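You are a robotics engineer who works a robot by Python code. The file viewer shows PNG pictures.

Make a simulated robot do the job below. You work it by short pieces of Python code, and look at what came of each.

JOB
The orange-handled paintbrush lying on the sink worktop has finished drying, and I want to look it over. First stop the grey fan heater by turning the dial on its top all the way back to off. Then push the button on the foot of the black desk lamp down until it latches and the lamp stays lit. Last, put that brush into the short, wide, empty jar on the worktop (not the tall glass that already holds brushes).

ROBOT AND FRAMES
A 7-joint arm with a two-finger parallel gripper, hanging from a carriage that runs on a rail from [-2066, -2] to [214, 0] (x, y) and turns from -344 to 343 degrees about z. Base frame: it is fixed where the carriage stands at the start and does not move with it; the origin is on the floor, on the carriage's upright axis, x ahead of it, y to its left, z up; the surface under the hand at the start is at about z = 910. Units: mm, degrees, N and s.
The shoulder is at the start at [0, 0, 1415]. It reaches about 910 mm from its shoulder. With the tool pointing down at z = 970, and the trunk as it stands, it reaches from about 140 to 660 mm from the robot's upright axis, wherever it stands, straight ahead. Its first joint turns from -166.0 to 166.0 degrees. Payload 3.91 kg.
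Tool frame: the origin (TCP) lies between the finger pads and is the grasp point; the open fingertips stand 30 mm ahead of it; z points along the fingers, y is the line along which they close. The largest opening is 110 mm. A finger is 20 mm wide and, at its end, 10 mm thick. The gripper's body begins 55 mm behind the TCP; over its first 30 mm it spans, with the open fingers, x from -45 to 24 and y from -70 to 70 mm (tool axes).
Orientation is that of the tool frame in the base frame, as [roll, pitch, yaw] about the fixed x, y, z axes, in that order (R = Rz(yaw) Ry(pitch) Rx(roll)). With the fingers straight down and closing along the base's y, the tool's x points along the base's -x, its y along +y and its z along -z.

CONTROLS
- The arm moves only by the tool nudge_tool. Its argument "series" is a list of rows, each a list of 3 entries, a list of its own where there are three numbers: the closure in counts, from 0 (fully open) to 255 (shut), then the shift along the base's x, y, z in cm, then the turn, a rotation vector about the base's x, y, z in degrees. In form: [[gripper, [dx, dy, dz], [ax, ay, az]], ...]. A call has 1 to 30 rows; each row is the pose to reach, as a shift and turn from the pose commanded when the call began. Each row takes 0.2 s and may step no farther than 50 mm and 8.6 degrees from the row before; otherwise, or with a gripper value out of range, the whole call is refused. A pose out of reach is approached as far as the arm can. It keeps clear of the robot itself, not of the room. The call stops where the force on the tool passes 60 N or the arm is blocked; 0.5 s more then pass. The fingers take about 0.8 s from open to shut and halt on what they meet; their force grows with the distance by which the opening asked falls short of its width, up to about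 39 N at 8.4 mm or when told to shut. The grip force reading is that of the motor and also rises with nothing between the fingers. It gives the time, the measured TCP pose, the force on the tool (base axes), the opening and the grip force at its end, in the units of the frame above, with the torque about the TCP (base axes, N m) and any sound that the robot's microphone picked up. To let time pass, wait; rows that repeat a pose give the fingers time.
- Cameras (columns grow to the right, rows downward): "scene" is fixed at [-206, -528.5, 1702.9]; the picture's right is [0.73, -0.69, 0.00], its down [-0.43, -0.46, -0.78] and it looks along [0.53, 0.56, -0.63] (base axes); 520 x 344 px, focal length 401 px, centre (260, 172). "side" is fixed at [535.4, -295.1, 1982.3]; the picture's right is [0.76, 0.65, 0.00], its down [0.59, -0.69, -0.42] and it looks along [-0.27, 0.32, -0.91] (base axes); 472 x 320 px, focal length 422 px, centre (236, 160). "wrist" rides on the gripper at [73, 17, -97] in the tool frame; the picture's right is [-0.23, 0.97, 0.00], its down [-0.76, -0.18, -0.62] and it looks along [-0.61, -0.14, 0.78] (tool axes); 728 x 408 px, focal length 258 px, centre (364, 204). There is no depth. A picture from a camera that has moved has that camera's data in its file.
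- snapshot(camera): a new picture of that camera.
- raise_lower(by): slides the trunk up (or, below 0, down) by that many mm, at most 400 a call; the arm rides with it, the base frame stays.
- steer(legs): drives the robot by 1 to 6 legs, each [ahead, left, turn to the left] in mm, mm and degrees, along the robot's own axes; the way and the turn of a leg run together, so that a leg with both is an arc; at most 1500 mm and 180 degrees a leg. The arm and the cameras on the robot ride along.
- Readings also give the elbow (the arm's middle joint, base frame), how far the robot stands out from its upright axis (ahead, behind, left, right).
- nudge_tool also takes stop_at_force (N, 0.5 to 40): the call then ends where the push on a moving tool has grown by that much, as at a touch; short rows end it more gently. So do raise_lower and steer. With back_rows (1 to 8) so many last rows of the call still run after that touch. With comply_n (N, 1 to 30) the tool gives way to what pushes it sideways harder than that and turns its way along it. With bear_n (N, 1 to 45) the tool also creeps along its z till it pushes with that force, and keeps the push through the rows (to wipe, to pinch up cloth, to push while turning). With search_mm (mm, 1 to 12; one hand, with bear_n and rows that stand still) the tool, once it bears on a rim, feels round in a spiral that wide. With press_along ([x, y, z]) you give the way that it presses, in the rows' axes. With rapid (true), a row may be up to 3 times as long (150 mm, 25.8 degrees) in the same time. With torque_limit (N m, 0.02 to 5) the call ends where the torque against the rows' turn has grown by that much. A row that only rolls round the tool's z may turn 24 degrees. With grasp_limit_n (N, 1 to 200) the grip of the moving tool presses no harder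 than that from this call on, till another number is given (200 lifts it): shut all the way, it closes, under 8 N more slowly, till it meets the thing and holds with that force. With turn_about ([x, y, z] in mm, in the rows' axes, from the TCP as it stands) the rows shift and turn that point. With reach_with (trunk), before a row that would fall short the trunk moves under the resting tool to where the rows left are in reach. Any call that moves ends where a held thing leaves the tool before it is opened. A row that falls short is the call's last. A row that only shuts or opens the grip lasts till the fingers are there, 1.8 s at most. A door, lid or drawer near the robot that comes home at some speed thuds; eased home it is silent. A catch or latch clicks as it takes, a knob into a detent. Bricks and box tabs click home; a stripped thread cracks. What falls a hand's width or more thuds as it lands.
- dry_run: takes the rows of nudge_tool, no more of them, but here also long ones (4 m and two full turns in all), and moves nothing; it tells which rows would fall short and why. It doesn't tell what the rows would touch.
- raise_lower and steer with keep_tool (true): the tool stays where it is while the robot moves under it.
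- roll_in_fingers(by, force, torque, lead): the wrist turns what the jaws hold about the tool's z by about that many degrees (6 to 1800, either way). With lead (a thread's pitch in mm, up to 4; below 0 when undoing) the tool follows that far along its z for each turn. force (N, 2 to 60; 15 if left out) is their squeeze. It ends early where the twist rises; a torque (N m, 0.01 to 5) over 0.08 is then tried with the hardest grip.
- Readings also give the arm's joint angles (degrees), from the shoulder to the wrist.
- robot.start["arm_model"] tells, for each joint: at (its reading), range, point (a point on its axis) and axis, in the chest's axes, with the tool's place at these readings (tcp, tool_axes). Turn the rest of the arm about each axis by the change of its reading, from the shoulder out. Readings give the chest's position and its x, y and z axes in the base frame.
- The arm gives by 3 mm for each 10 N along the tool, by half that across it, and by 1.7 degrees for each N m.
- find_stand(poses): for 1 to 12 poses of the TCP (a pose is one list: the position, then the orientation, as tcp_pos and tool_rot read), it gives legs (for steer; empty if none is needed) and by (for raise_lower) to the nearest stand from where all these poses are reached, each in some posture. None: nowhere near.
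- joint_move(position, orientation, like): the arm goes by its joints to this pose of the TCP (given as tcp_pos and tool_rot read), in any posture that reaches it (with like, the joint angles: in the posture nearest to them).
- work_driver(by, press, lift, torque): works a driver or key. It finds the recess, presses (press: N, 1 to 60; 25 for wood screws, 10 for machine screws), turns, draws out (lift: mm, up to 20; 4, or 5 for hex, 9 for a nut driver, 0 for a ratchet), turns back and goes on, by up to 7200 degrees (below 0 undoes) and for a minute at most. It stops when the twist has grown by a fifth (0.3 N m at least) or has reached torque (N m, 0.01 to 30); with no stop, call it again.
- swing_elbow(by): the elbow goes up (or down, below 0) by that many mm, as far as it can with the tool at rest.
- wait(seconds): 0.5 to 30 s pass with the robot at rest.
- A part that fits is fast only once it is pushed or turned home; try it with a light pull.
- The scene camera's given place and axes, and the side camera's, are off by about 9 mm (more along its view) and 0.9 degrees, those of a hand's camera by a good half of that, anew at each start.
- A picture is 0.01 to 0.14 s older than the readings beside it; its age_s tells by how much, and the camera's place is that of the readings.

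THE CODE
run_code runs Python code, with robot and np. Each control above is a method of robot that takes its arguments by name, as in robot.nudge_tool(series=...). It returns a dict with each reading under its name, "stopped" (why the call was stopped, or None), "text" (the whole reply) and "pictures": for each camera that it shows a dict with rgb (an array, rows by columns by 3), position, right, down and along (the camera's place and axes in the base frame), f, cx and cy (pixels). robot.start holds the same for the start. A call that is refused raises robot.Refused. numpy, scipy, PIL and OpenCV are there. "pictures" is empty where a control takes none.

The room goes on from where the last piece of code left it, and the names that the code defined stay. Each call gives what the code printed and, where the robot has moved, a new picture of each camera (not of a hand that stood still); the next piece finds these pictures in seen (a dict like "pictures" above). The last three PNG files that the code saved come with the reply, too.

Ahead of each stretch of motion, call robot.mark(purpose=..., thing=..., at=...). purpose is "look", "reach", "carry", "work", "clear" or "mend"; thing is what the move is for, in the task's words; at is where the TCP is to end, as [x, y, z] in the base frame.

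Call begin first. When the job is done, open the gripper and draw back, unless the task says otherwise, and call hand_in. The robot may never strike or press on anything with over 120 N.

Request:
begin()

```text
The code runs in /workdir/runs/start0.
clock: 0.0
tcp_pos: [215.3, 207.3, 1298.9]
tool_rot: [-180.0, 0.0, 179.9]
force: [0.0, -0.2, 0.0]
ft_torque: [0.0, -0.02, -0.02]
width: 110.2
grasp_force: 0.1
joint angles: [-112.5, 94.8, 74.2, 139.7, -105.3, -96.4, -28.7]
elbow: [-100.2, 343.2, 1457.3]
trunk travel left (down, up): [-498.0, 82.0]
robot x, y, heading: [0.6, 2.3, -0.1]
stands out: [287.0, 178.0, 416.0, 94.0]
chest position: [0.0, 0.9, 1415.1]
chest axes: [[1.0, 0.0, 0.0], [0.0, 1.0, 0.0], [0.0, 0.0, 1.0]]
at 0 s; pictures: scene, wrist, side
```

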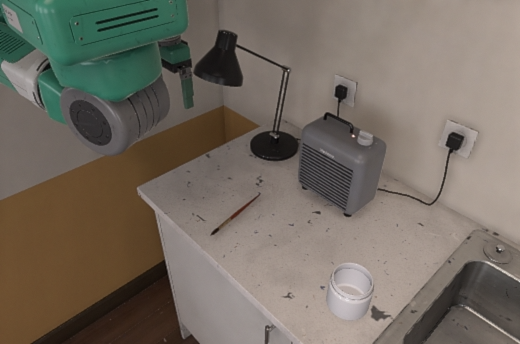

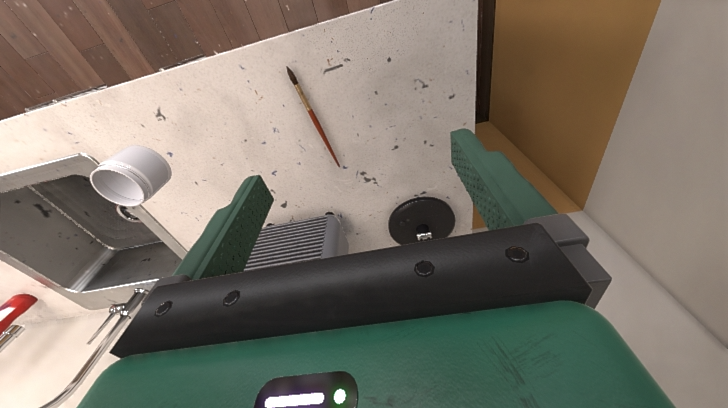

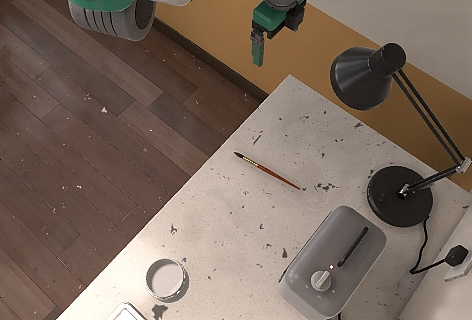

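```python
from PIL import Image
import json
S=robot.start
print(S.keys())
print(S['arm_model'])
P=S['pictures']
for k,p in P.items():
    print(k,{a:b for a,b in p.items() if a!='rgb'})
def crop(p,box,s,name):
    im=Image.fromarray(np.asarray(p['rgb']).astype(np.uint8)).crop(box)
    im=im.resize((int(im.width*s),int(im.height*s)),Image.BICUBIC); im.save(name)
crop(P['scene'],(180,20,420,230),5,'a.png')
crop(P['side'],(260,140,472,320),5,'b.png')
crop(P['wrist'],(230,40,490,280),4,'c.png')
```

```text
dict_keys(['stopped', 'text', 'clock', 'tcp_pos', 'tool_rot', 'force', 'ft_torque', 'width', 'grasp_force', 'joint angles', 'elbow', 'trunk travel left (down, up)', 'robot x, y, heading', 'stands out', 'chest position', 'chest axes', 'pictures', 'arm_model'])
{'at': [-112.49, 94.83, 74.17, 139.74, -105.27, -96.38, -28.73], 'range': [[-164.0, 164.0], [-66.0, 124.0], [-147.0, 147.0], [2.0, 147.0], [-164.0, 164.0], [-115.0, 115.0], [-172.0, 172.0]], 'point': [[0.0, 0.0, 102.8], [0.0, 0.0, 0.0], [-40.7, 98.2, 9.0], [-101.8, 340.4, 40.2], [10.6, 319.9, 62.3], [214.6, 207.8, 88.3], [214.6, 207.8, 18.3]], 'axis': [[0.0, 0.0, -1.0], [0.924, 0.3825, 0.0], [-0.3811, 0.9207, 0.0843], [0.221, 0.1792, -0.9587], [0.871, -0.4786, 0.1113], [-0.4816, -0.8764, -0.0001], [0.0002, 0.0, -1.0]], 'slides': [False, False, False, False, False, False, False], 'tcp': [214.6, 207.8, -116.7], 'tool_axes': [[-1.0, 0.0009, -0.0002], [0.0009, 1.0, 0.0], [0.0002, 0.0, -1.0]]}
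scene {'position': array([-206. , -528.5, 1702.9]), 'right': array([ 0.7265, -0.6872,  0.    ]), 'down': array([-0.4336, -0.4583, -0.7758]), 'along': array([ 0.5332,  0.5636, -0.6309]), 'f': 401.4, 'cx': 260.0, 'cy': 172.0, 'age_s': 0.028}
wrist {'position': array([ 141. ,  224. , 1396.6]), 'right': array([0.229 , 0.9734, 0.0013]), 'down': array([ 0.7615, -0.18  ,  0.6227]), 'along': array([ 0.6064, -0.1416, -0.7824]), 'f': 257.9, 'cx': 364.0, 'cy': 204.0, 'age_s': 0.043}
side {'position': array([ 535.4, -295.1, 1982.3]), 'right': array([0.7584, 0.6518, 0.    ]), 'down': array([ 0.5922, -0.689 , -0.4179]), 'along': array([-0.2724,  0.3169, -0.9085]), 'f': 421.7, 'cx': 236.0, 'cy': 160.0, 'age_s': 0.034}
at 0 s; pictures: a.png, b.png, c.png
```

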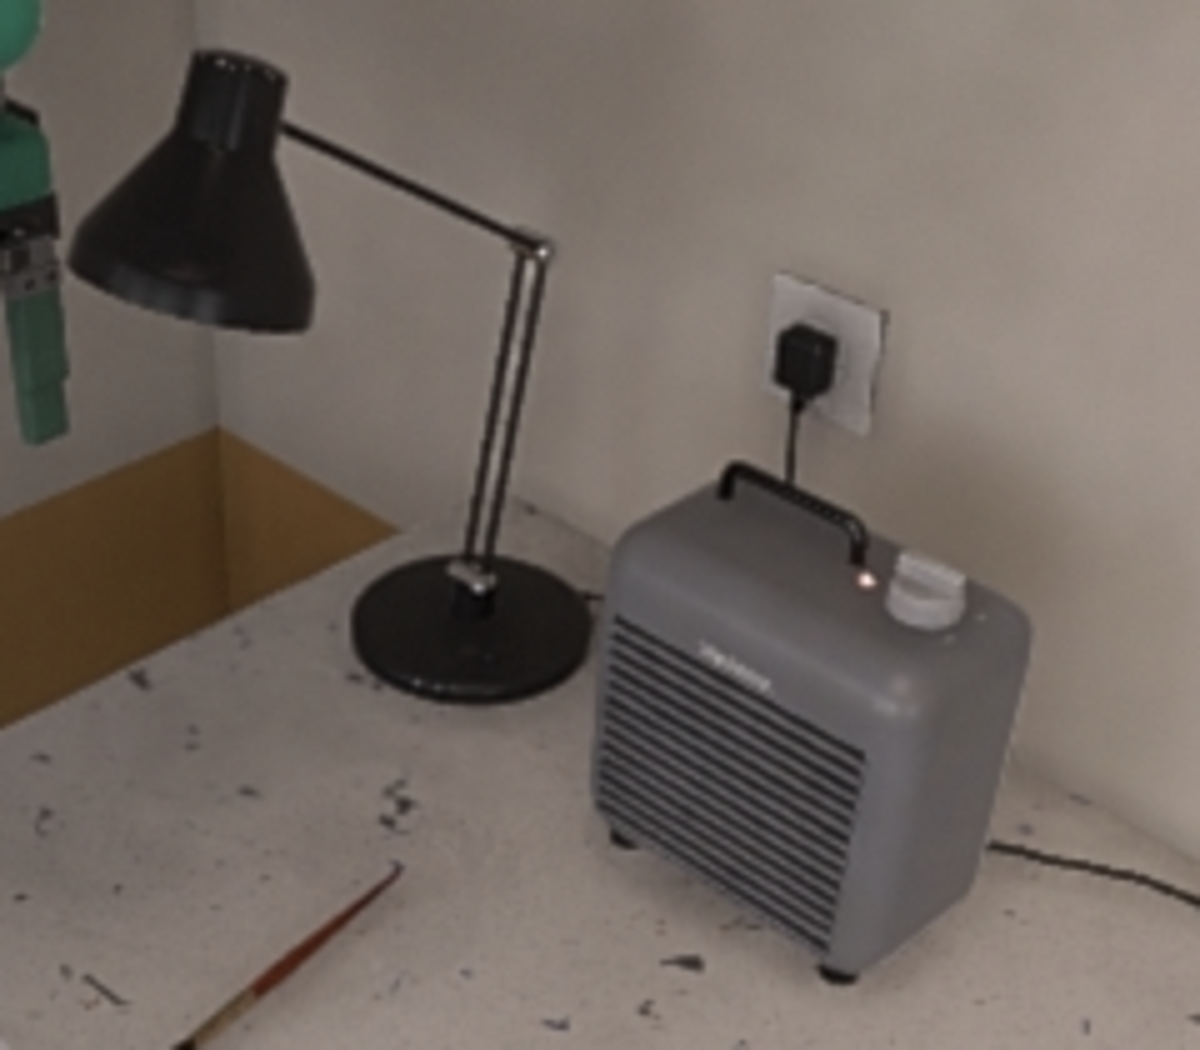

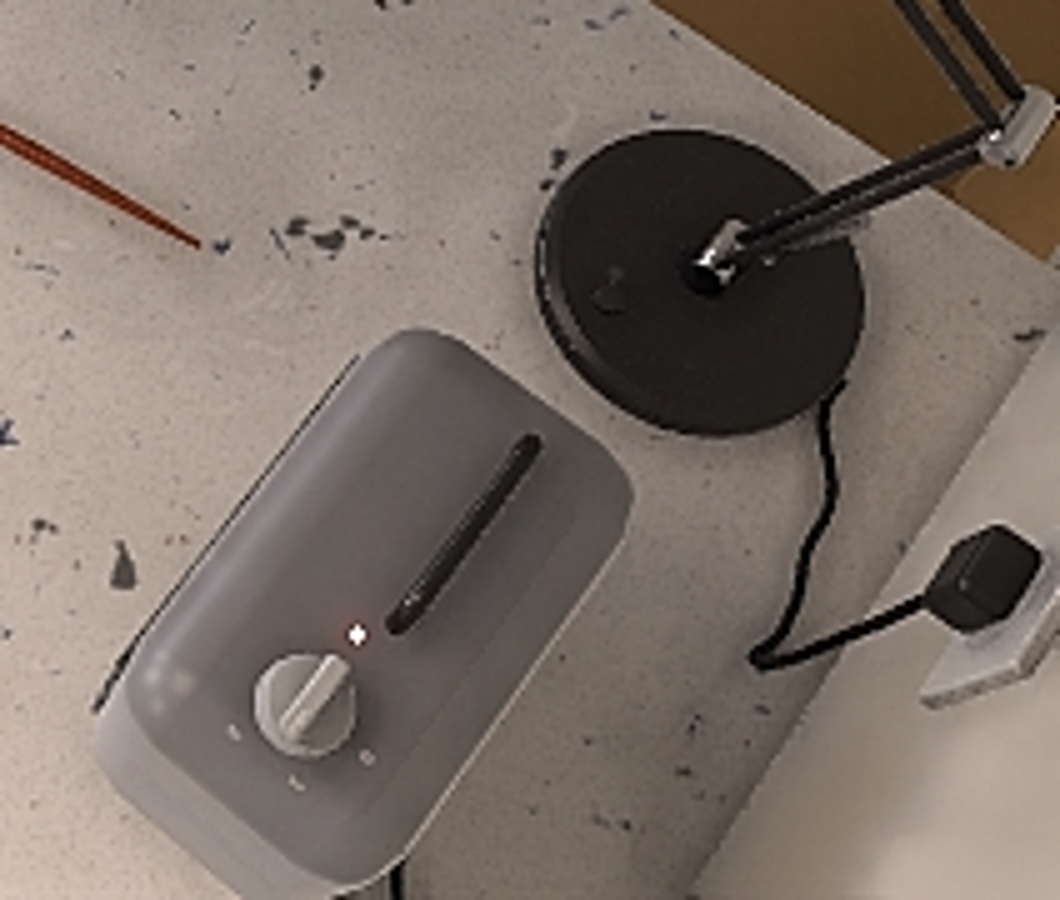

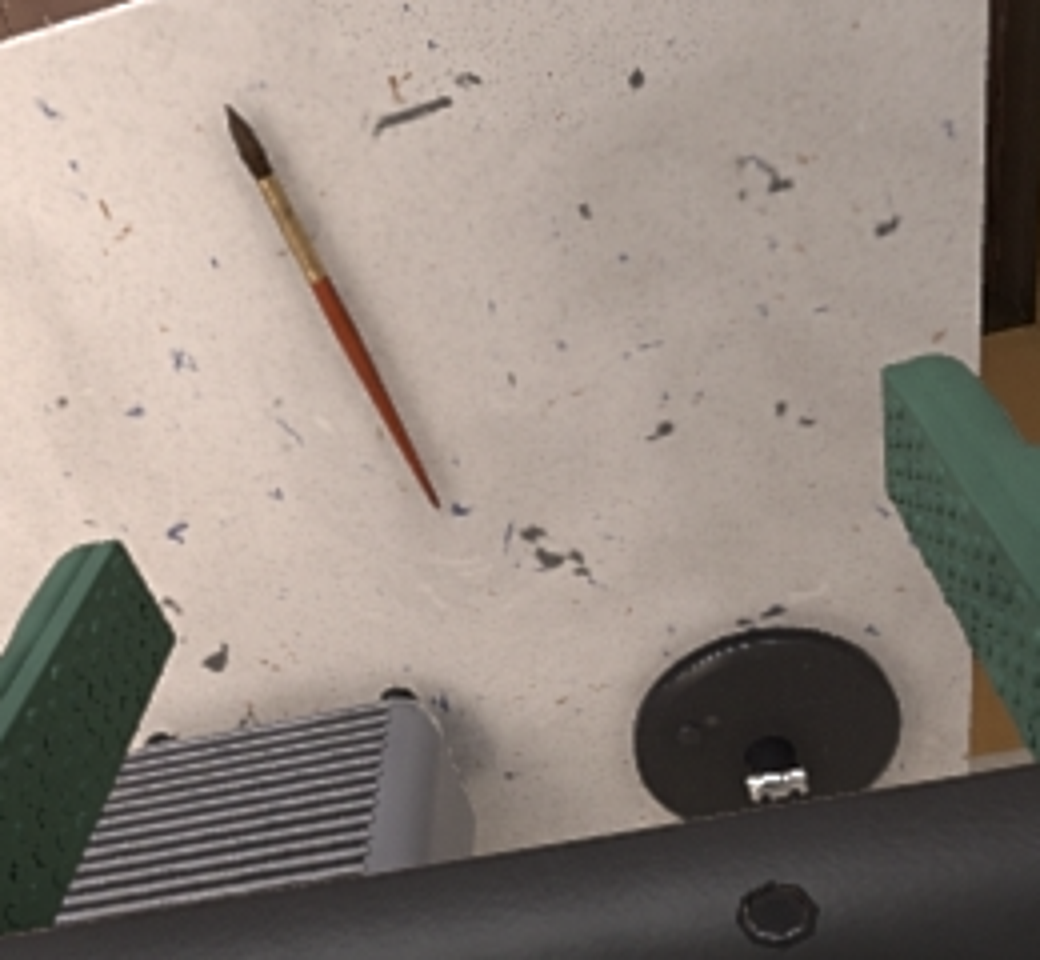

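```python
def ray(p,u,v):
    d=np.array(p['along'])+np.array(p['right'])*(u-p['cx'])/p['f']+np.array(p['down'])*(v-p['cy'])/p['f']
    return np.array(p['position'],float),d/np.linalg.norm(d)
def onz(p,u,v,z):
    o,d=ray(p,u,v); return o+d*(z-o[2])/d[2]
def tri(*obs):
    A=np.zeros((3,3));b=np.zeros(3);R=[]
    for p,u,v in obs:
        o,d=ray(p,u,v);M=np.eye(3)-np.outer(d,d);A+=M;b+=M@o;R.append((o,M))
    x=np.linalg.solve(A,b)
    return x.round(1),[round(float(np.linalg.norm(M@(x-o))),1) for o,M in R]
def proj(p,X):
    d=np.array(X,float)-p['position']; z=d@p['along']
    return np.array([p['cx']+p['f']*(d@p['right'])/z,p['cy']+p['f']*(d@p['down'])/z])
sc,sd,wr=P['scene'],P['side'],P['wrist']
print('brush end',tri((sc,180+400/5,20+872/5),(sd,260+200/5,140+245/5),(wr,230+438/4,40+508/4)))
print('speck',tri((sc,180+685/5,20+963/5),(sd,260+123/5,140+570/5),(wr,230+217/4,40+659/4)))
print('light',tri((sc,180+866/5,20+579/5),(sd,260+357/5,140+634/5)))
print('dial top',tri((sc,180+932/5,20+567/5),(sd,260+313/5,140+697/5)))
print('button',tri((sd,260+611/5,140+297/5),(wr,230+692/4,40+733/4)))
crop(sc,(130,150,400,344),4,'a.png')
crop(sd,(100,60,380,320),4,'b.png')
crop(sd,(300,255,350,305),20,'c.png')
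```

```text
brush end (array([401.5, 114.2, 910.5]), [9.4, 11.2, 7.0])
speck (array([474.8, -47.6, 902.5]), [10.1, 9.9, 8.3])
light (array([ 579.6,  -50.4, 1108. ]), [5.3, 5.3])
dial top (array([ 579.1,  -88.2, 1133.6]), [4.5, 4.5])
button (array([582.5, 224.9, 937.8]), [7.4, 7.4])
at 0 s; pictures: a.png, b.png, c.png
```

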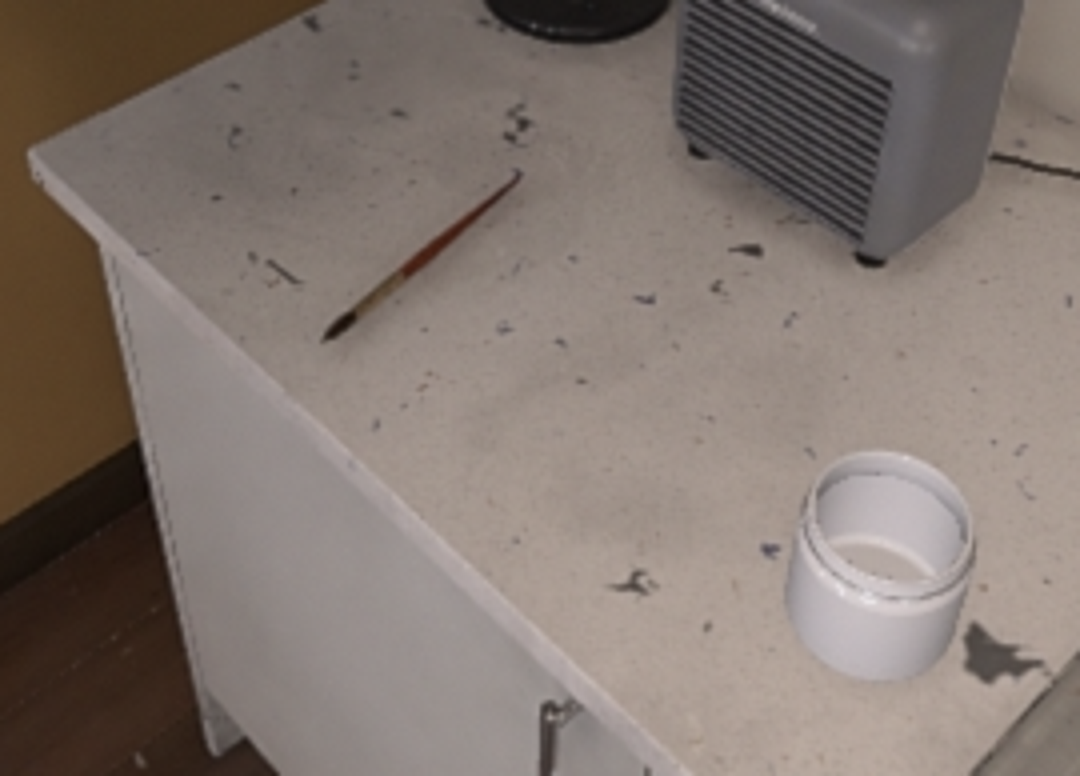

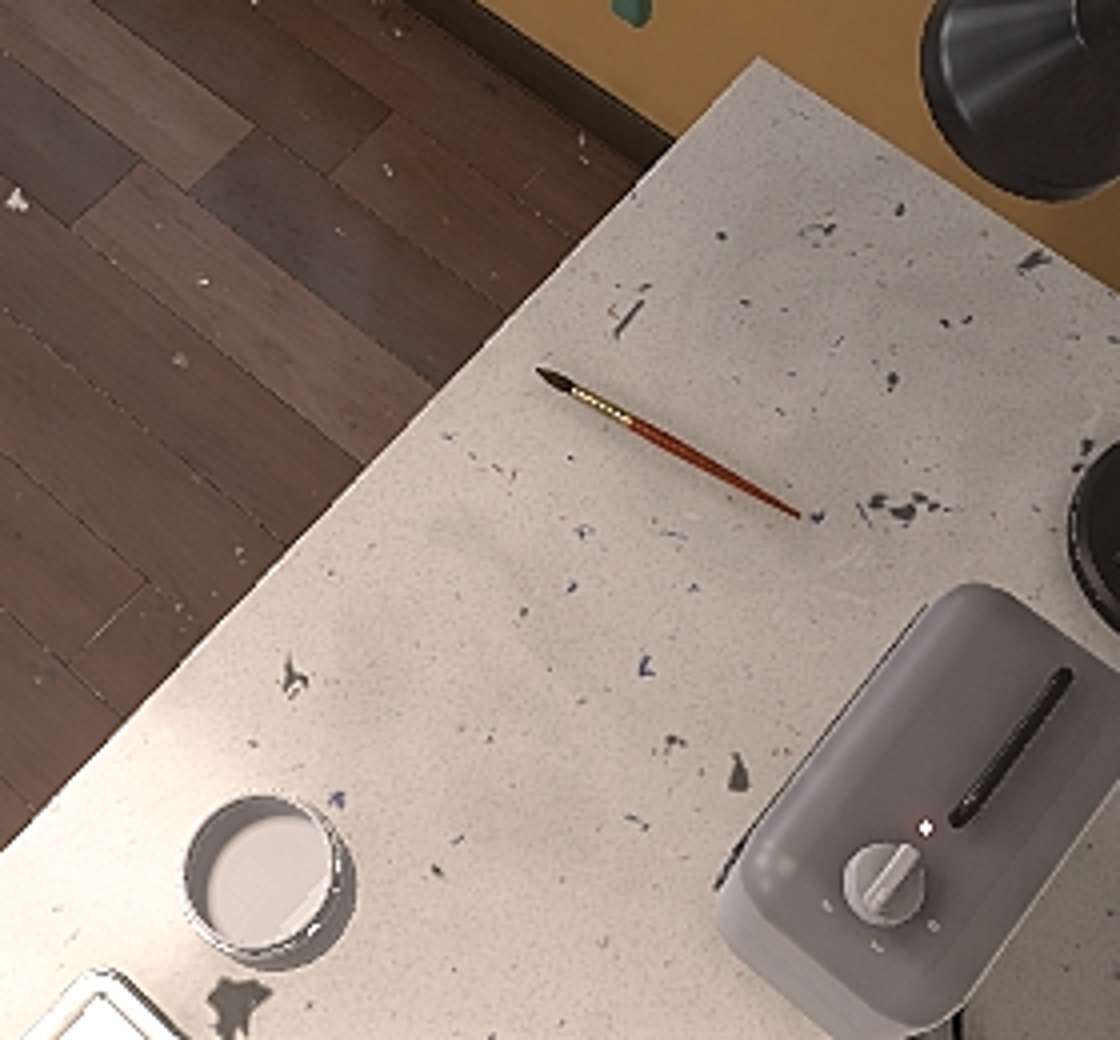

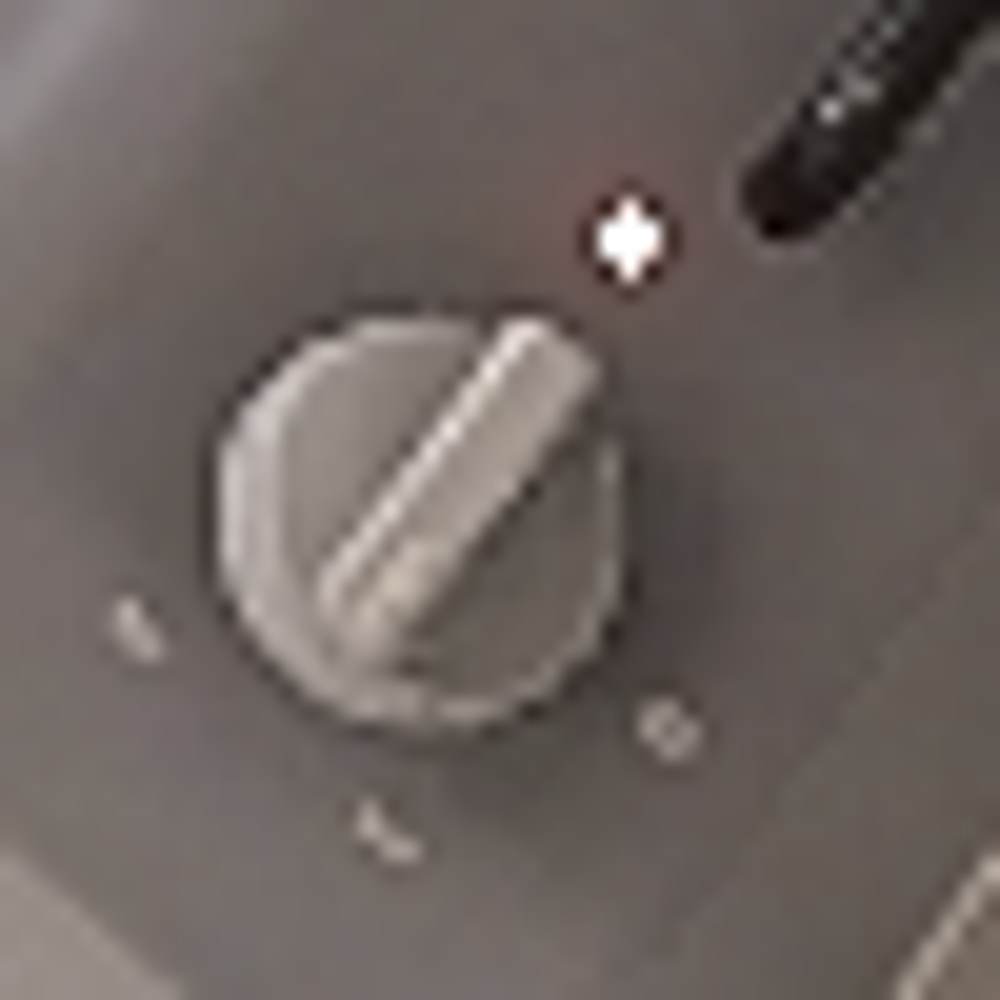

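```python
from scipy.spatial.transform import Rotation as Rot
from scipy.optimize import least_squares
def C(p,off,s): return None if p is None else (off[0]+p[0]/s,off[1]+p[1]/s)
raw=[((216,198),(721,236),(636,78)),((294,191),(745,302),(585,210)),((233,87),(900,209),(887,227)),((399,114),(892,380),(663,430)),
((748,250),(738,775),(217,659)),((646,299),(645,667),(177,532)),((561,343),(572,588),(135,411)),((581,381),(523,611),(62,402)),
((504,328),(584,531),(181,360)),((285,272),(629,317),(413,113)),((376,425),(448,436),(47,109)),((769,550),(337,798),None),((707,627),(253,744),None),
((636,583),(293,679),((160.5-230)*4,(114.5-40)*4)),((30,152),(759,57),None),((519,124),(904,512),(548,558)),((717,287),(674,741),(171,605))]
specks=[(C(a,(130,150),4),C(b,(100,60),4),C(c,(230,40),4)) for a,b,c in raw]
def adj(p,e):
    q=dict(p); B=np.array([p['right'],p['down'],p['along']]).T
    B2=B@Rot.from_rotvec(np.radians(e[3:6])).as_matrix()
    q['position']=np.array(p['position'])+B@e[:3]; q['right'],q['down'],q['along']=B2.T
    return q
def res(x):
    E=x[:18].reshape(3,6); zt=x[18]; pts=x[19:].reshape(-1,2)
    cams=[adj(c,e) for c,e in zip((sc,sd,wr),E)]
    r=[]
    for pt,ob in zip(pts,specks):
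        for c,o in zip(cams,ob):
            if o is not None: r+=list((proj(c,[*pt,zt])-o)/0.4)
    for e,k in zip(E,(1,1,.55)):
        r+=list(e[:3]/(np.array([5,5,9])*k))+list(e[3:]/(0.55*k))
    r.append((zt-910)/4)
    return np.array(r)
x0=np.r_[np.zeros(18),910,np.array([onz(sd,*s[1],910)[:2] for s in specks]).ravel()]
o=least_squares(res,x0); E=o.x[:18].reshape(3,6);print(E.round(2),o.x[18],np.sqrt((o.fun**2).mean()))
sc2,sd2,wr2=[adj(c,e) for c,e in zip((sc,sd,wr),E)]
print('brush end',tri((sc2,180+400/5,20+872/5),(sd2,260+200/5,140+245/5),(wr2,230+438/4,40+508/4)))
print('brush tip',tri((sc2,130+322/4,150+342/4),(sd2,100+536/4,60+369/4),(wr2,230+227/4,40+104/4)))
print('light',tri((sc2,180+866/5,20+579/5),(sd2,260+357/5,140+634/5)))
print('dial top',tri((sc2,180+932/5,20+567/5),(sd2,300+462/20,255+490/20)))
print('button',tri((sd2,260+611/5,140+297/5),(wr2,230+692/4,40+733/4)))
T=np.array(S['tcp_pos'])
for sy in(-1,1):
  for sx in (-1,1):
    for w in (55,65):
        X=T+[sx*10,sy*w,-30]; print(sx,sy,w,proj(sc2,X).round(1),proj(sd2,X).round(1),proj(wr2,X).round(1),proj(wr,X).round(1))
crop(sc,(150,30,230,120),10,'a.png')
crop(sd,(230,0,320,80),10,'b.png')
crop(sc,(335,115,395,160),18,'c.png')
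```

```text
[[  4.26  -2.14 -10.34   0.49  -0.06  -0.57]
 [ -0.41  -0.62  12.1   -0.44  -0.39   0.51]
 [  0.66  -0.39  -0.22   0.07  -0.07   0.2 ]] 910.053010062975 0.4004834356926362
brush end (array([401.2, 109.4, 917. ]), [1.0, 0.8, 0.7])
brush tip (array([195.7,  79.7, 915. ]), [0.2, 0.4, 0.3])
light (array([ 571.3,  -63.2, 1133.1]), [0.5, 0.5])
dial top (array([ 571.8,  -99.2, 1157.6]), [0.5, 0.5])
button (array([581.8, 218.7, 930.5]), [0.2, 0.2])
-1 -1 55 [182.8 106.2] [258.2  56.7] [267.7 174.9] [268.4 173.5]
-1 -1 65 [185.4 107.9] [255.2  59.8] [252.  178.3] [252.6 176.8]
1 -1 55 [190.2 103.2] [265.8  61.8] [282.4 201.4] [283.  200.1]
1 -1 65 [192.9 104.9] [262.8  64.9] [267.7 204.3] [268.2 203. ]
-1 1 55 [156.2  89.2] [290.8  24.7] [462.8 132.5] [464.2 131.6]
-1 1 65 [154.   87.7] [293.6  21.9] [482.8 128.1] [484.2 127.4]
1 1 55 [163.5  86.6] [298.3  29.4] [462.8 165.4] [463.9 164.6]
1 1 65 [161.2  85.2] [301.2  26.6] [481.2 161.7] [482.3 161. ]
at 0 s; pictures: a.png, b.png, c.png
```

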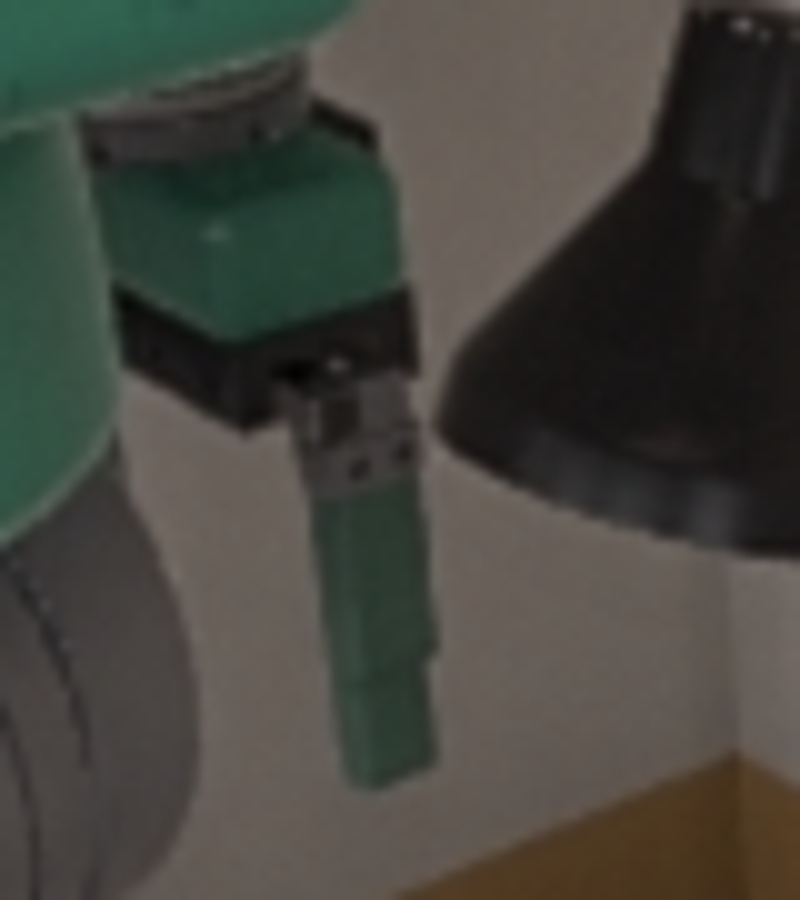

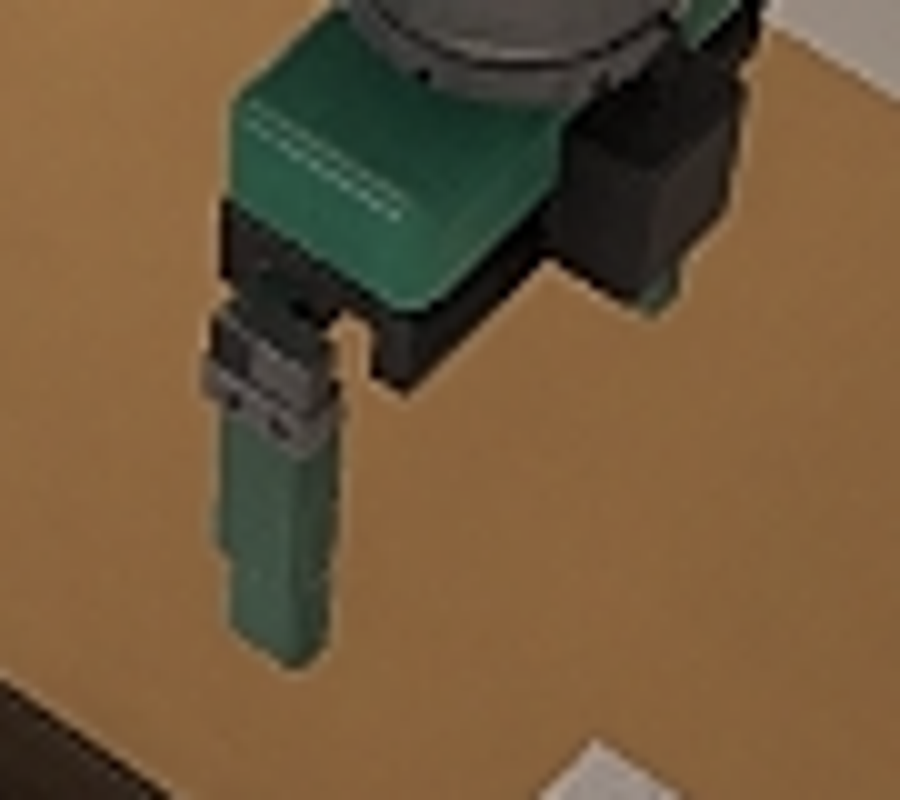

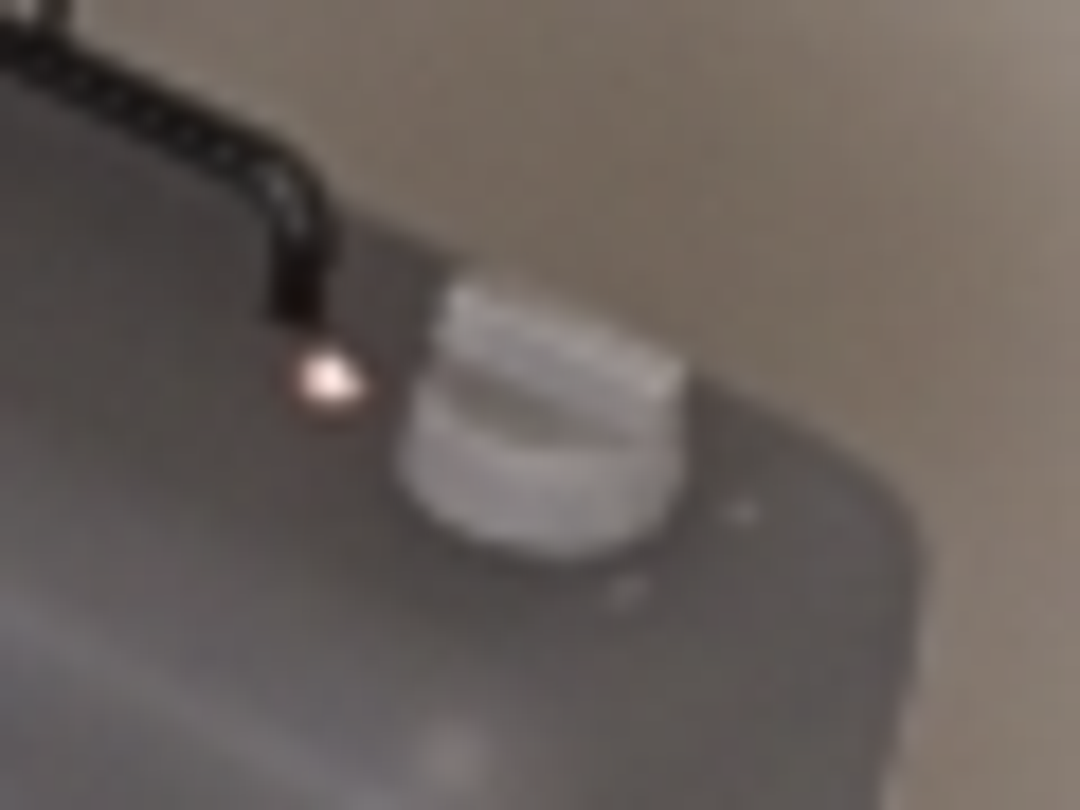

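```python
R0=Rot.from_euler('xyz',S['tool_rot'],degrees=True).as_matrix()
def tp(x,y,z=30): return T+R0@np.array([x,y,z])
known=[(0,tp(10,-55),(184.4,107.5),.8),(0,tp(10,-65),(186.9,109.4),.8),(0,tp(-10,-65),(194,106.4),.8),
(1,tp(10,-65),(253,63),.8),(1,tp(-10,-65),(260,67.5),.8),(1,tp(-10,-55),(262.8,64.5),.8),
(2,tp(10,-55),(259.5,175),1.2),(2,tp(-10,-55),(273.7,199.3),1.2),(2,tp(10,55),(450.7,132.2),1.2),(2,tp(-10,55),(452,164.5),1.2)]
def res2(x):
    E=x[:18].reshape(3,6)
    cams=[adj(c,e) for c,e in zip((sc,sd,wr),E)]
    r=list(res(x))
    for i,X,uv,s in known: r+=list((proj(cams[i],X)-uv)/s)
    for ob in (((180+866/5,20+579/5),(300+630/20,255+241/20)),):
        o1,d1=ray(cams[0],*ob[0]);o2,d2=ray(cams[1],*ob[1]);n=np.cross(d1,d2);r.append((o1-o2)@n/np.linalg.norm(n)/1.0)
    return np.array(r)
o=least_squares(res2,o.x); E=o.x[:18].reshape(3,6);print(E.round(2),o.x[18],np.sqrt((o.fun**2).mean()),o.fun[-21:].round(1))
sc2,sd2,wr2=[adj(c,e) for c,e in zip((sc,sd,wr),E)]
print('brush end',tri((sc2,180+400/5,20+872/5),(sd2,260+200/5,140+245/5),(wr2,230+438/4,40+508/4)))
print('brush tip',tri((sc2,130+322/4,150+342/4),(sd2,100+536/4,60+369/4),(wr2,230+227/4,40+104/4)))
L=tri((sc2,335+330/18,115+380/18),(sd2,300+630/20,255+241/20));print('light',L)
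print('bar +y',tri((sc2,335+468/18,115+287/18),(sd2,300+558/20,255+345/20)))
print('bar -y',tri((sc2,335+672/18,115+372/18),(sd2,300+360/20,255+625/20)))
print('mark2',tri((sc2,335+625/18,115+590/18),(sd2,300+138/20,255+630/20)))
print('mark1',tri((sc2,335+742/18,115+512/18),(sd2,300+388/20,255+835/20)))
zt_h=L[0][2]-1
for nm,u,v in(('0',668,730),('1',388,835),('2',138,630)): print(nm,onz(sd2,300+u/20,255+v/20,zt_h).round(1))
print('button',tri((sd2,260+611/5,140+297/5),(wr2,230+692/4,40+733/4)))
print('handle foot',tri((sc2,335+295/18,115+315/18),(sd2,300+780/20,255+205/20)))
print('lamp elbow',tri((sc2,180+533/5,20+246/5),(sd2,260+1018/5,140+127/5)))
print('lamp pivot',tri((sc2,180+472/5,20+577/5),(sd2,260+722/5,140+250/5),(wr2,230+777/4,40+785/4)))
print('shade top',tri((sc2,180+240/5,20+65/5),(sd2,394,55)))
print('shade rim c',tri((sc2,180+192/5,20+285/5),(sd2,361,79)))
print('jar rim',tri((sc2,130+888/4,150+520/4),(sd2,100+260/4,60+872/4),(wr2,117,184)))
print('plug',tri((sc2,180+805/5,20+362/5),(sd2,260+985/5,140+580/5)))
crop(wr,(70,130,190,220),8,'a.png')
crop(sd,(320,30,472,240),5,'b.png')
im=np.asarray(wr['rgb'])[190:250,380:465].astype(float);Image.fromarray(np.clip(im*2.5,0,255).astype(np.uint8)).resize((85*12,60*12),Image.BICUBIC).save('c.png')
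```

```text
[[ 1.57 -3.58 -7.47  0.63 -0.12 -0.58]
 [ 3.71 -5.01 10.54 -0.43 -0.34  0.53]
 [ 5.73  0.5  -2.4   0.11  0.1   0.29]] 910.8442899842838 0.46950851255422194 [-0.3  0.2 -0.1 -0.1  0.3 -0.1 -0.4 -1.   0.4 -0.2  0.7 -0.3 -0.  -0.9
  0.6  0.8 -0.1  0.1 -0.4  0.1 -0.3]
brush end (array([402.3, 116.2, 918. ]), [0.9, 0.7, 0.6])
brush tip (array([196.5,  86.3, 915.9]), [0.0, 0.3, 0.3])
light (array([ 573.2,  -56.8, 1132.6]), [0.5, 0.5])
bar +y (array([ 572.5,  -76.4, 1158.2]), [0.7, 0.7])
bar -y (array([ 573.2, -109.7, 1159.8]), [0.8, 0.8])
mark2 (array([ 558.3, -118. , 1134.1]), [0.5, 0.5])
mark1 (array([ 587.7, -117.6, 1133.4]), [0.4, 0.4])
0 [ 602.5  -91.7 1131.6]
1 [ 587.7 -116.9 1131.6]
2 [ 558.2 -117.1 1131.6]
button (array([583.5, 225.7, 931.5]), [0.2, 0.2])
handle foot (array([ 582.2,  -44.2, 1133.6]), [0.0, 0.0])
lamp elbow (array([ 658. ,  270.5, 1183.8]), [0.0, 0.0])
lamp pivot (array([612. , 269.7, 959.2]), [0.7, 0.5, 0.4])
shade top (array([ 430.4,  269.5, 1350.8]), [0.5, 0.5])
shade rim c (array([ 392.5,  270.4, 1241.5]), [0.0, 0.0])
jar rim (array([ 302.4, -282.4,  992. ]), [1.3, 3.1, 3.8])
plug (array([ 750.9,  122.4, 1128.8]), [0.7, 0.7])
at 0 s; pictures: a.png, b.png, c.png
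```

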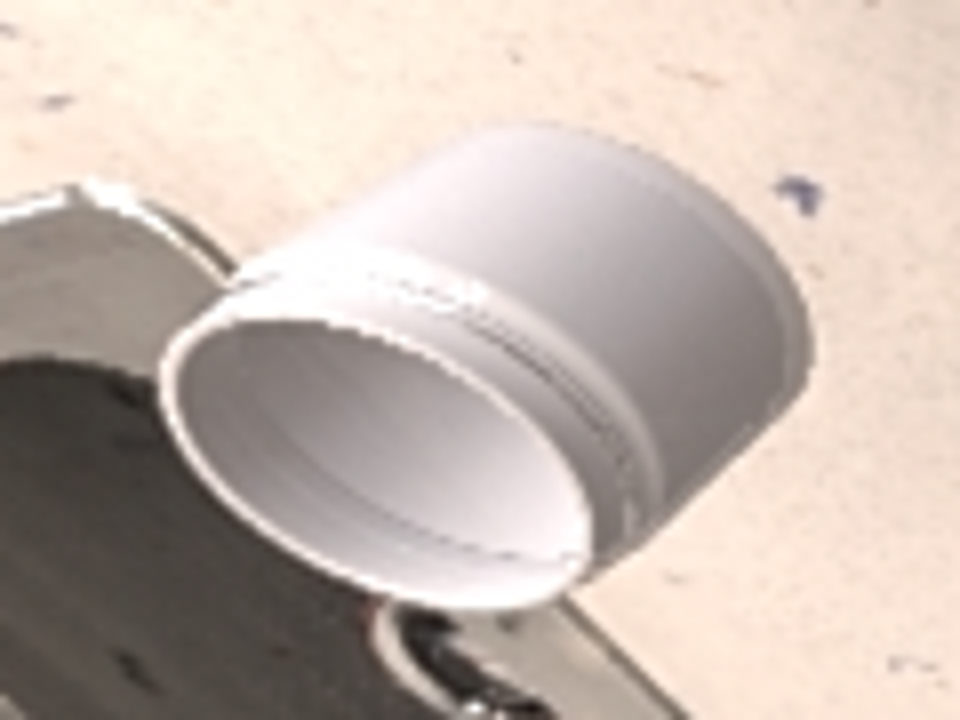

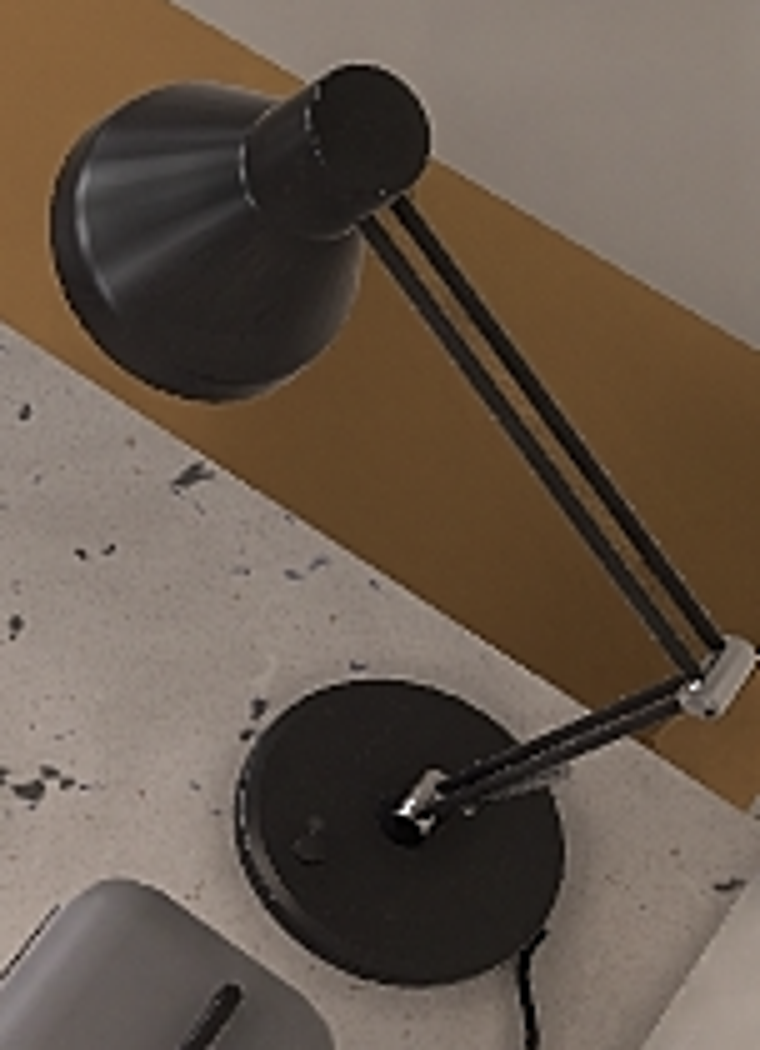

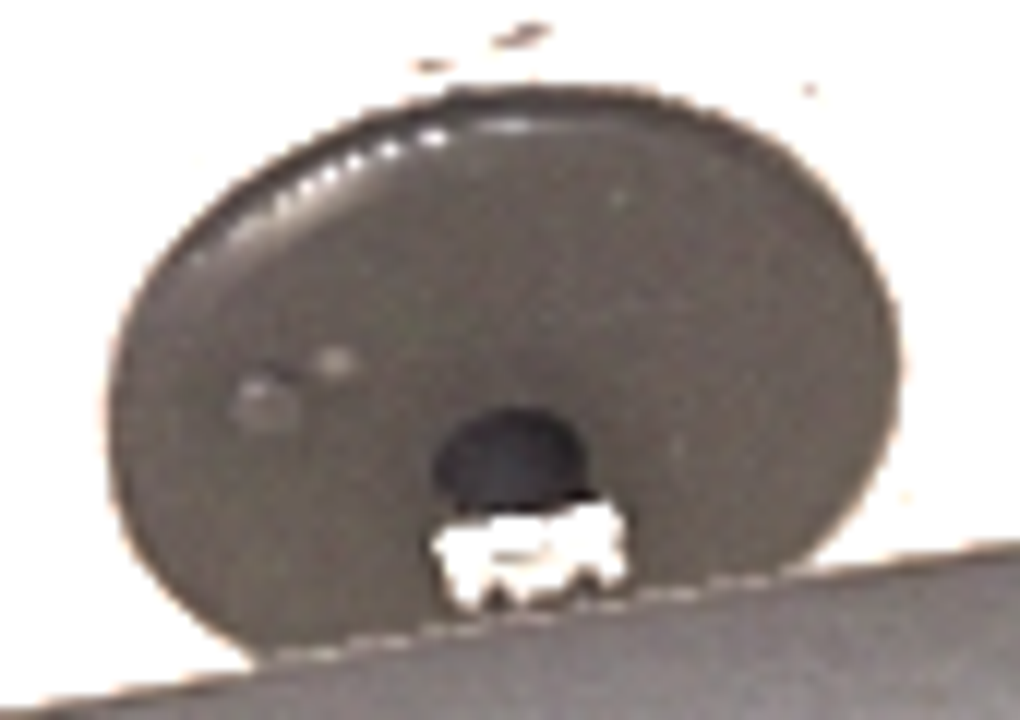

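```python
AM=S['arm_model']
def fk(q,chest):
    Rm=np.eye(3);t=np.zeros(3);pts=[];axs=[]
    for i in range(7):
        p=np.array(AM['point'][i]);a=np.array(AM['axis'][i]);a=a/np.linalg.norm(a)
        pts.append(Rm@p+t+chest);axs.append(Rm@a)
        Ri=Rot.from_rotvec(a*np.radians(q[i]-AM['at'][i])).as_matrix()
        t=t+Rm@(p-Ri@p);Rm=Rm@Ri
    return np.array(pts),np.array(axs),Rm@np.array(AM['tcp'])+t+chest,Rm@np.array(AM['tool_axes']).T
print('heater top corners',[onz(sd2,260+u/5,140+v/5,1115).round(0) for u,v in((405,322),(430,330),(640,480),(634,500),(120,690),(340,895),(370,350))])
print('heater feet',onz(sc2,180+622/5,20+843/5,911),onz(sc2,180+840/5,20+977/5,911),onz(wr2,230+398/4,40+695/4,911))
print('wall',onz(sd2,260+700/5,140+885/5,911),onz(sd2,260+1055/5,140+335/5,911))
print('worktop corner',onz(sd2,100+759/4,60+57/4,911),onz(sd2,100,60+850/4,911))
print('left wall foot',onz(sd2,100+660/4,60+165/4,0),onz(wr2,477,120,0))
print('shade attach',tri((sc2,180+283/5,20+127/5),(sd2,320+380/5,30+212/5)))
print('box',proj(sd2,wr2['position']))
for z in(-80,-90,-100,-110): print(z,onz(sd2,230+64,30.5,T[2]-z)-T, onz(sd2,230+55,26,T[2]-z)-T)
print(onz(sd2,230+40.5,39.5,T[2]+55)-T)
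r=robot.dry_run(series=[[180,[10,-20,0],[0,0,-40]],[180,[35.8,-29.9,-7],[0,0,-90]],[180,[35.8,-29.9,-12],[0,0,-90]],[180,[35.8,-29.9,-12],[0,0,10]]]);print(r)
```

```text
heater top corners [array([ 514.,   70., 1115.]), array([ 524.,   73., 1115.]), array([ 626.,   75., 1115.]), array([ 629.,   67., 1115.]), array([ 514., -130., 1115.]), array([ 625., -136., 1115.]), array([ 509.,   50., 1115.])]
heater feet [526.0639961   49.31742409 911.        ] [ 530.76056518 -111.74475632  911.        ] [527.86577256  52.48464135 911.        ]
wall [773.91943865  12.85882341 911.        ] [772.99126929 367.14460626 911.        ]
worktop corner [154.18712023 396.91541254 911.        ] [ 154.49691891 -376.66480845  911.        ]
left wall foot [-164.99697023  752.5304336     0.        ] [793.93649024 723.44821846   0.        ]
shade attach (array([ 450.5,  264.2, 1316.8]), [3.2, 3.2])
box [257.85920232 -28.05983313]
-80 [ 53.43043529 -30.25696786  80.        ] [ 34.71336246 -32.39938856  80.        ]
-90 [ 57.85454282 -38.02526849  90.        ] [ 39.45155484 -40.13173795  90.        ]
-100 [ 62.27865034 -45.79356912 100.        ] [ 44.18974723 -47.86408734 100.        ]
-110 [ 66.70275786 -53.56186974 110.        ] [ 48.92793961 -55.59643673 110.        ]
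[ 21.83178479 -55.65023757  55.        ]
{'stopped': None, 'text': 'every row is in reach', 'every row is in reach': '', 'pictures': {}}
at 0 s; pictures: scene, wrist, side
```

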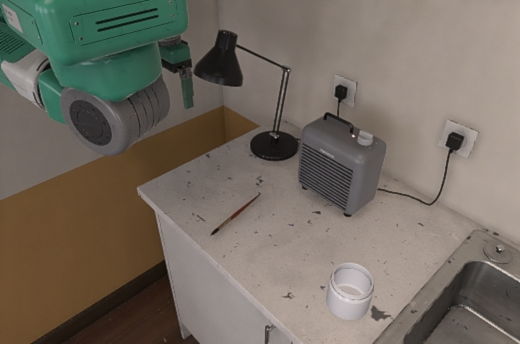

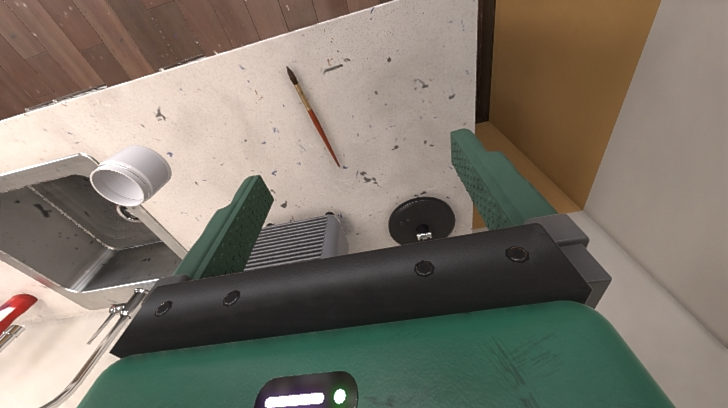

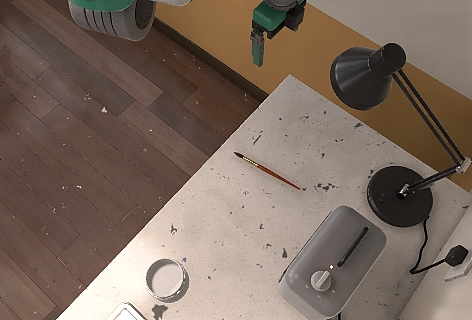

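```python
from math import comb
st=dict(S)
def RM(r): return Rot.from_euler('xyz',r['tool_rot'],degrees=True)
DOWN=Rot.from_matrix(np.diag([-1.,1,-1]))
def Rz(a): return Rot.from_euler('z',a,degrees=True)
def Ry(a): return Rot.from_euler('y',a,degrees=True)
def Rx(a): return Rot.from_euler('x',a,degrees=True)
def cnt(w): return int(round(255*(1-w/110.2)))
grip=0
def bez(pts,s):
    n=len(pts)-1; return sum(comb(n,i)*s**i*(1-s)**(n-i)*np.array(p,float) for i,p in enumerate(pts))
def ease(t): return 0.6*(3*t*t-2*t**3)+0.4*t
def plan(ctrl,R1,g1,n,rspan=(0,1),gspan=(0,1)):
    p0=np.array(st['tcp_pos'],float); rv=(R1*RM(st).inv()).as_rotvec(degrees=True) if R1 is not None else np.zeros(3)
    rows=[]
    for i in range(1,n+1):
        t=i/n; f=lambda sp: float(np.clip((t-sp[0])/(sp[1]-sp[0]),0,1))
        rows.append([int(round(grip+(g1-grip)*f(gspan))),((bez([p0]+list(ctrl),ease(t))-p0)/10).round(3).tolist(),(rv*ease(f(rspan))).round(3).tolist()])
    return rows
def steps(rows):
    p=np.array([[0,0,0]]+[r[1] for r in rows])*10; R=Rot.from_rotvec([[0,0,0]]+[r[2] for r in rows],degrees=True)
    return np.linalg.norm(np.diff(p,axis=0),axis=1).max().round(1),np.degrees((R[1:]*R[:-1].inv()).magnitude()).max().round(1)
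def go(rows,**k):
    global st,grip
    st=robot.nudge_tool(series=rows,**k); grip=rows[-1][0]; print(st['text']); return st
goal=[573,-92,1225]
rows=plan([[270,40,1299],[520,-92,1290],goal],Rz(-90)*DOWN,cnt(36),15)
print(steps(rows),robot.dry_run(series=rows)['text'])
robot.mark(purpose='reach',thing='dial on top of the grey fan heater',at=goal)
r1=go(rows)
```

```text
(np.float64(49.5), np.float64(7.8)) every row is in reach
clock: 3.6
tcp_pos: [571.8, -91.6, 1224.4]
tool_rot: [-179.8, -0.1, 90.1]
force: [-0.6, -0.4, -0.5]
ft_torque: [0.01, -0.01, 0.0]
width: 36.2
grasp_force: 0.1
joint angles: [-30.7, 93.5, 90.9, 81.1, -93.7, -89.8, 39.6]
elbow: [323.7, 148.7, 1428.3]
joints allow a turn about the tool's z of: [130.0, -210.0]
trunk travel left (down, up): [-498.0, 82.0]
robot x, y, heading: [0.6, 2.3, -0.1]
stands out: [629.0, 97.0, 221.0, 147.0]
chest position: [0.6, -0.6, 1409.3]
chest axes: [[1.0, 0.0, 0.0], [0.0, 1.0, 0.0], [0.0, 0.0, 1.0]]
at 4 s; pictures: scene, wrist, side
```

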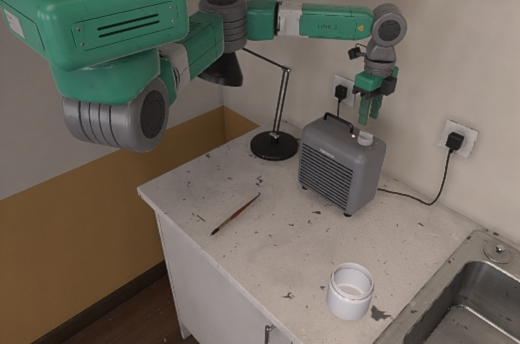

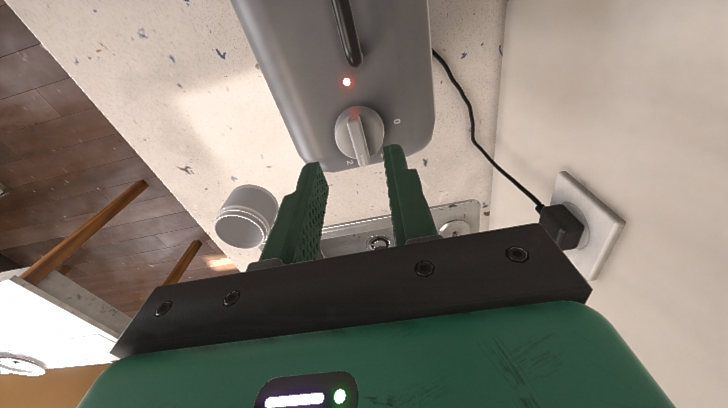

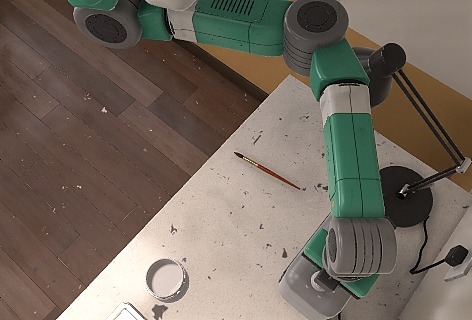

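```python
w1=seen['wrist']; w1c=adj(w1,E[2]); P1=dict(seen)
from PIL import ImageDraw
def cropm(p,box,s,name,pts=(),gain=1):
    a=np.clip(np.asarray(p['rgb']).astype(float)*gain,0,255).astype(np.uint8)
    im=Image.fromarray(a).crop(box); im=im.resize((int(im.width*s),int(im.height*s)),Image.BICUBIC); d=ImageDraw.Draw(im)
    for X in pts:
        u,v=(proj(p,X)-box[:2])*s; d.ellipse((u-2,v-2,u+2,v+2),fill=(0,255,255))
    im.save(name)
def circ(c,r,n=24): return [np.array(c,float)+[r*np.cos(a),r*np.sin(a),0] for a in np.linspace(0,2*np.pi,n,endpoint=False)]
T1=np.array(st['tcp_pos']);R1=RM(st)
ft=[T1+R1.apply([x,y,30]) for x in(-10,10) for y in(-18.1,18.1,-28.1,28.1)]
cropm(w1c,(295,60,425,190),8,'a.png',[L[0],[572.5,-76.4,1158.2],[573.2,-109.7,1159.8],[602.5,-91.7,1131.6],[558.2,-117.1,1131.6]]+circ([573,-91.6,1132],20)+circ([573,-91.6,1148],19)+ft)
cropm(adj(seen['scene'],E[0]),(335,90,405,160),14,'b.png',ft)
```

```text
at 4 s; pictures: a.png, b.png
```

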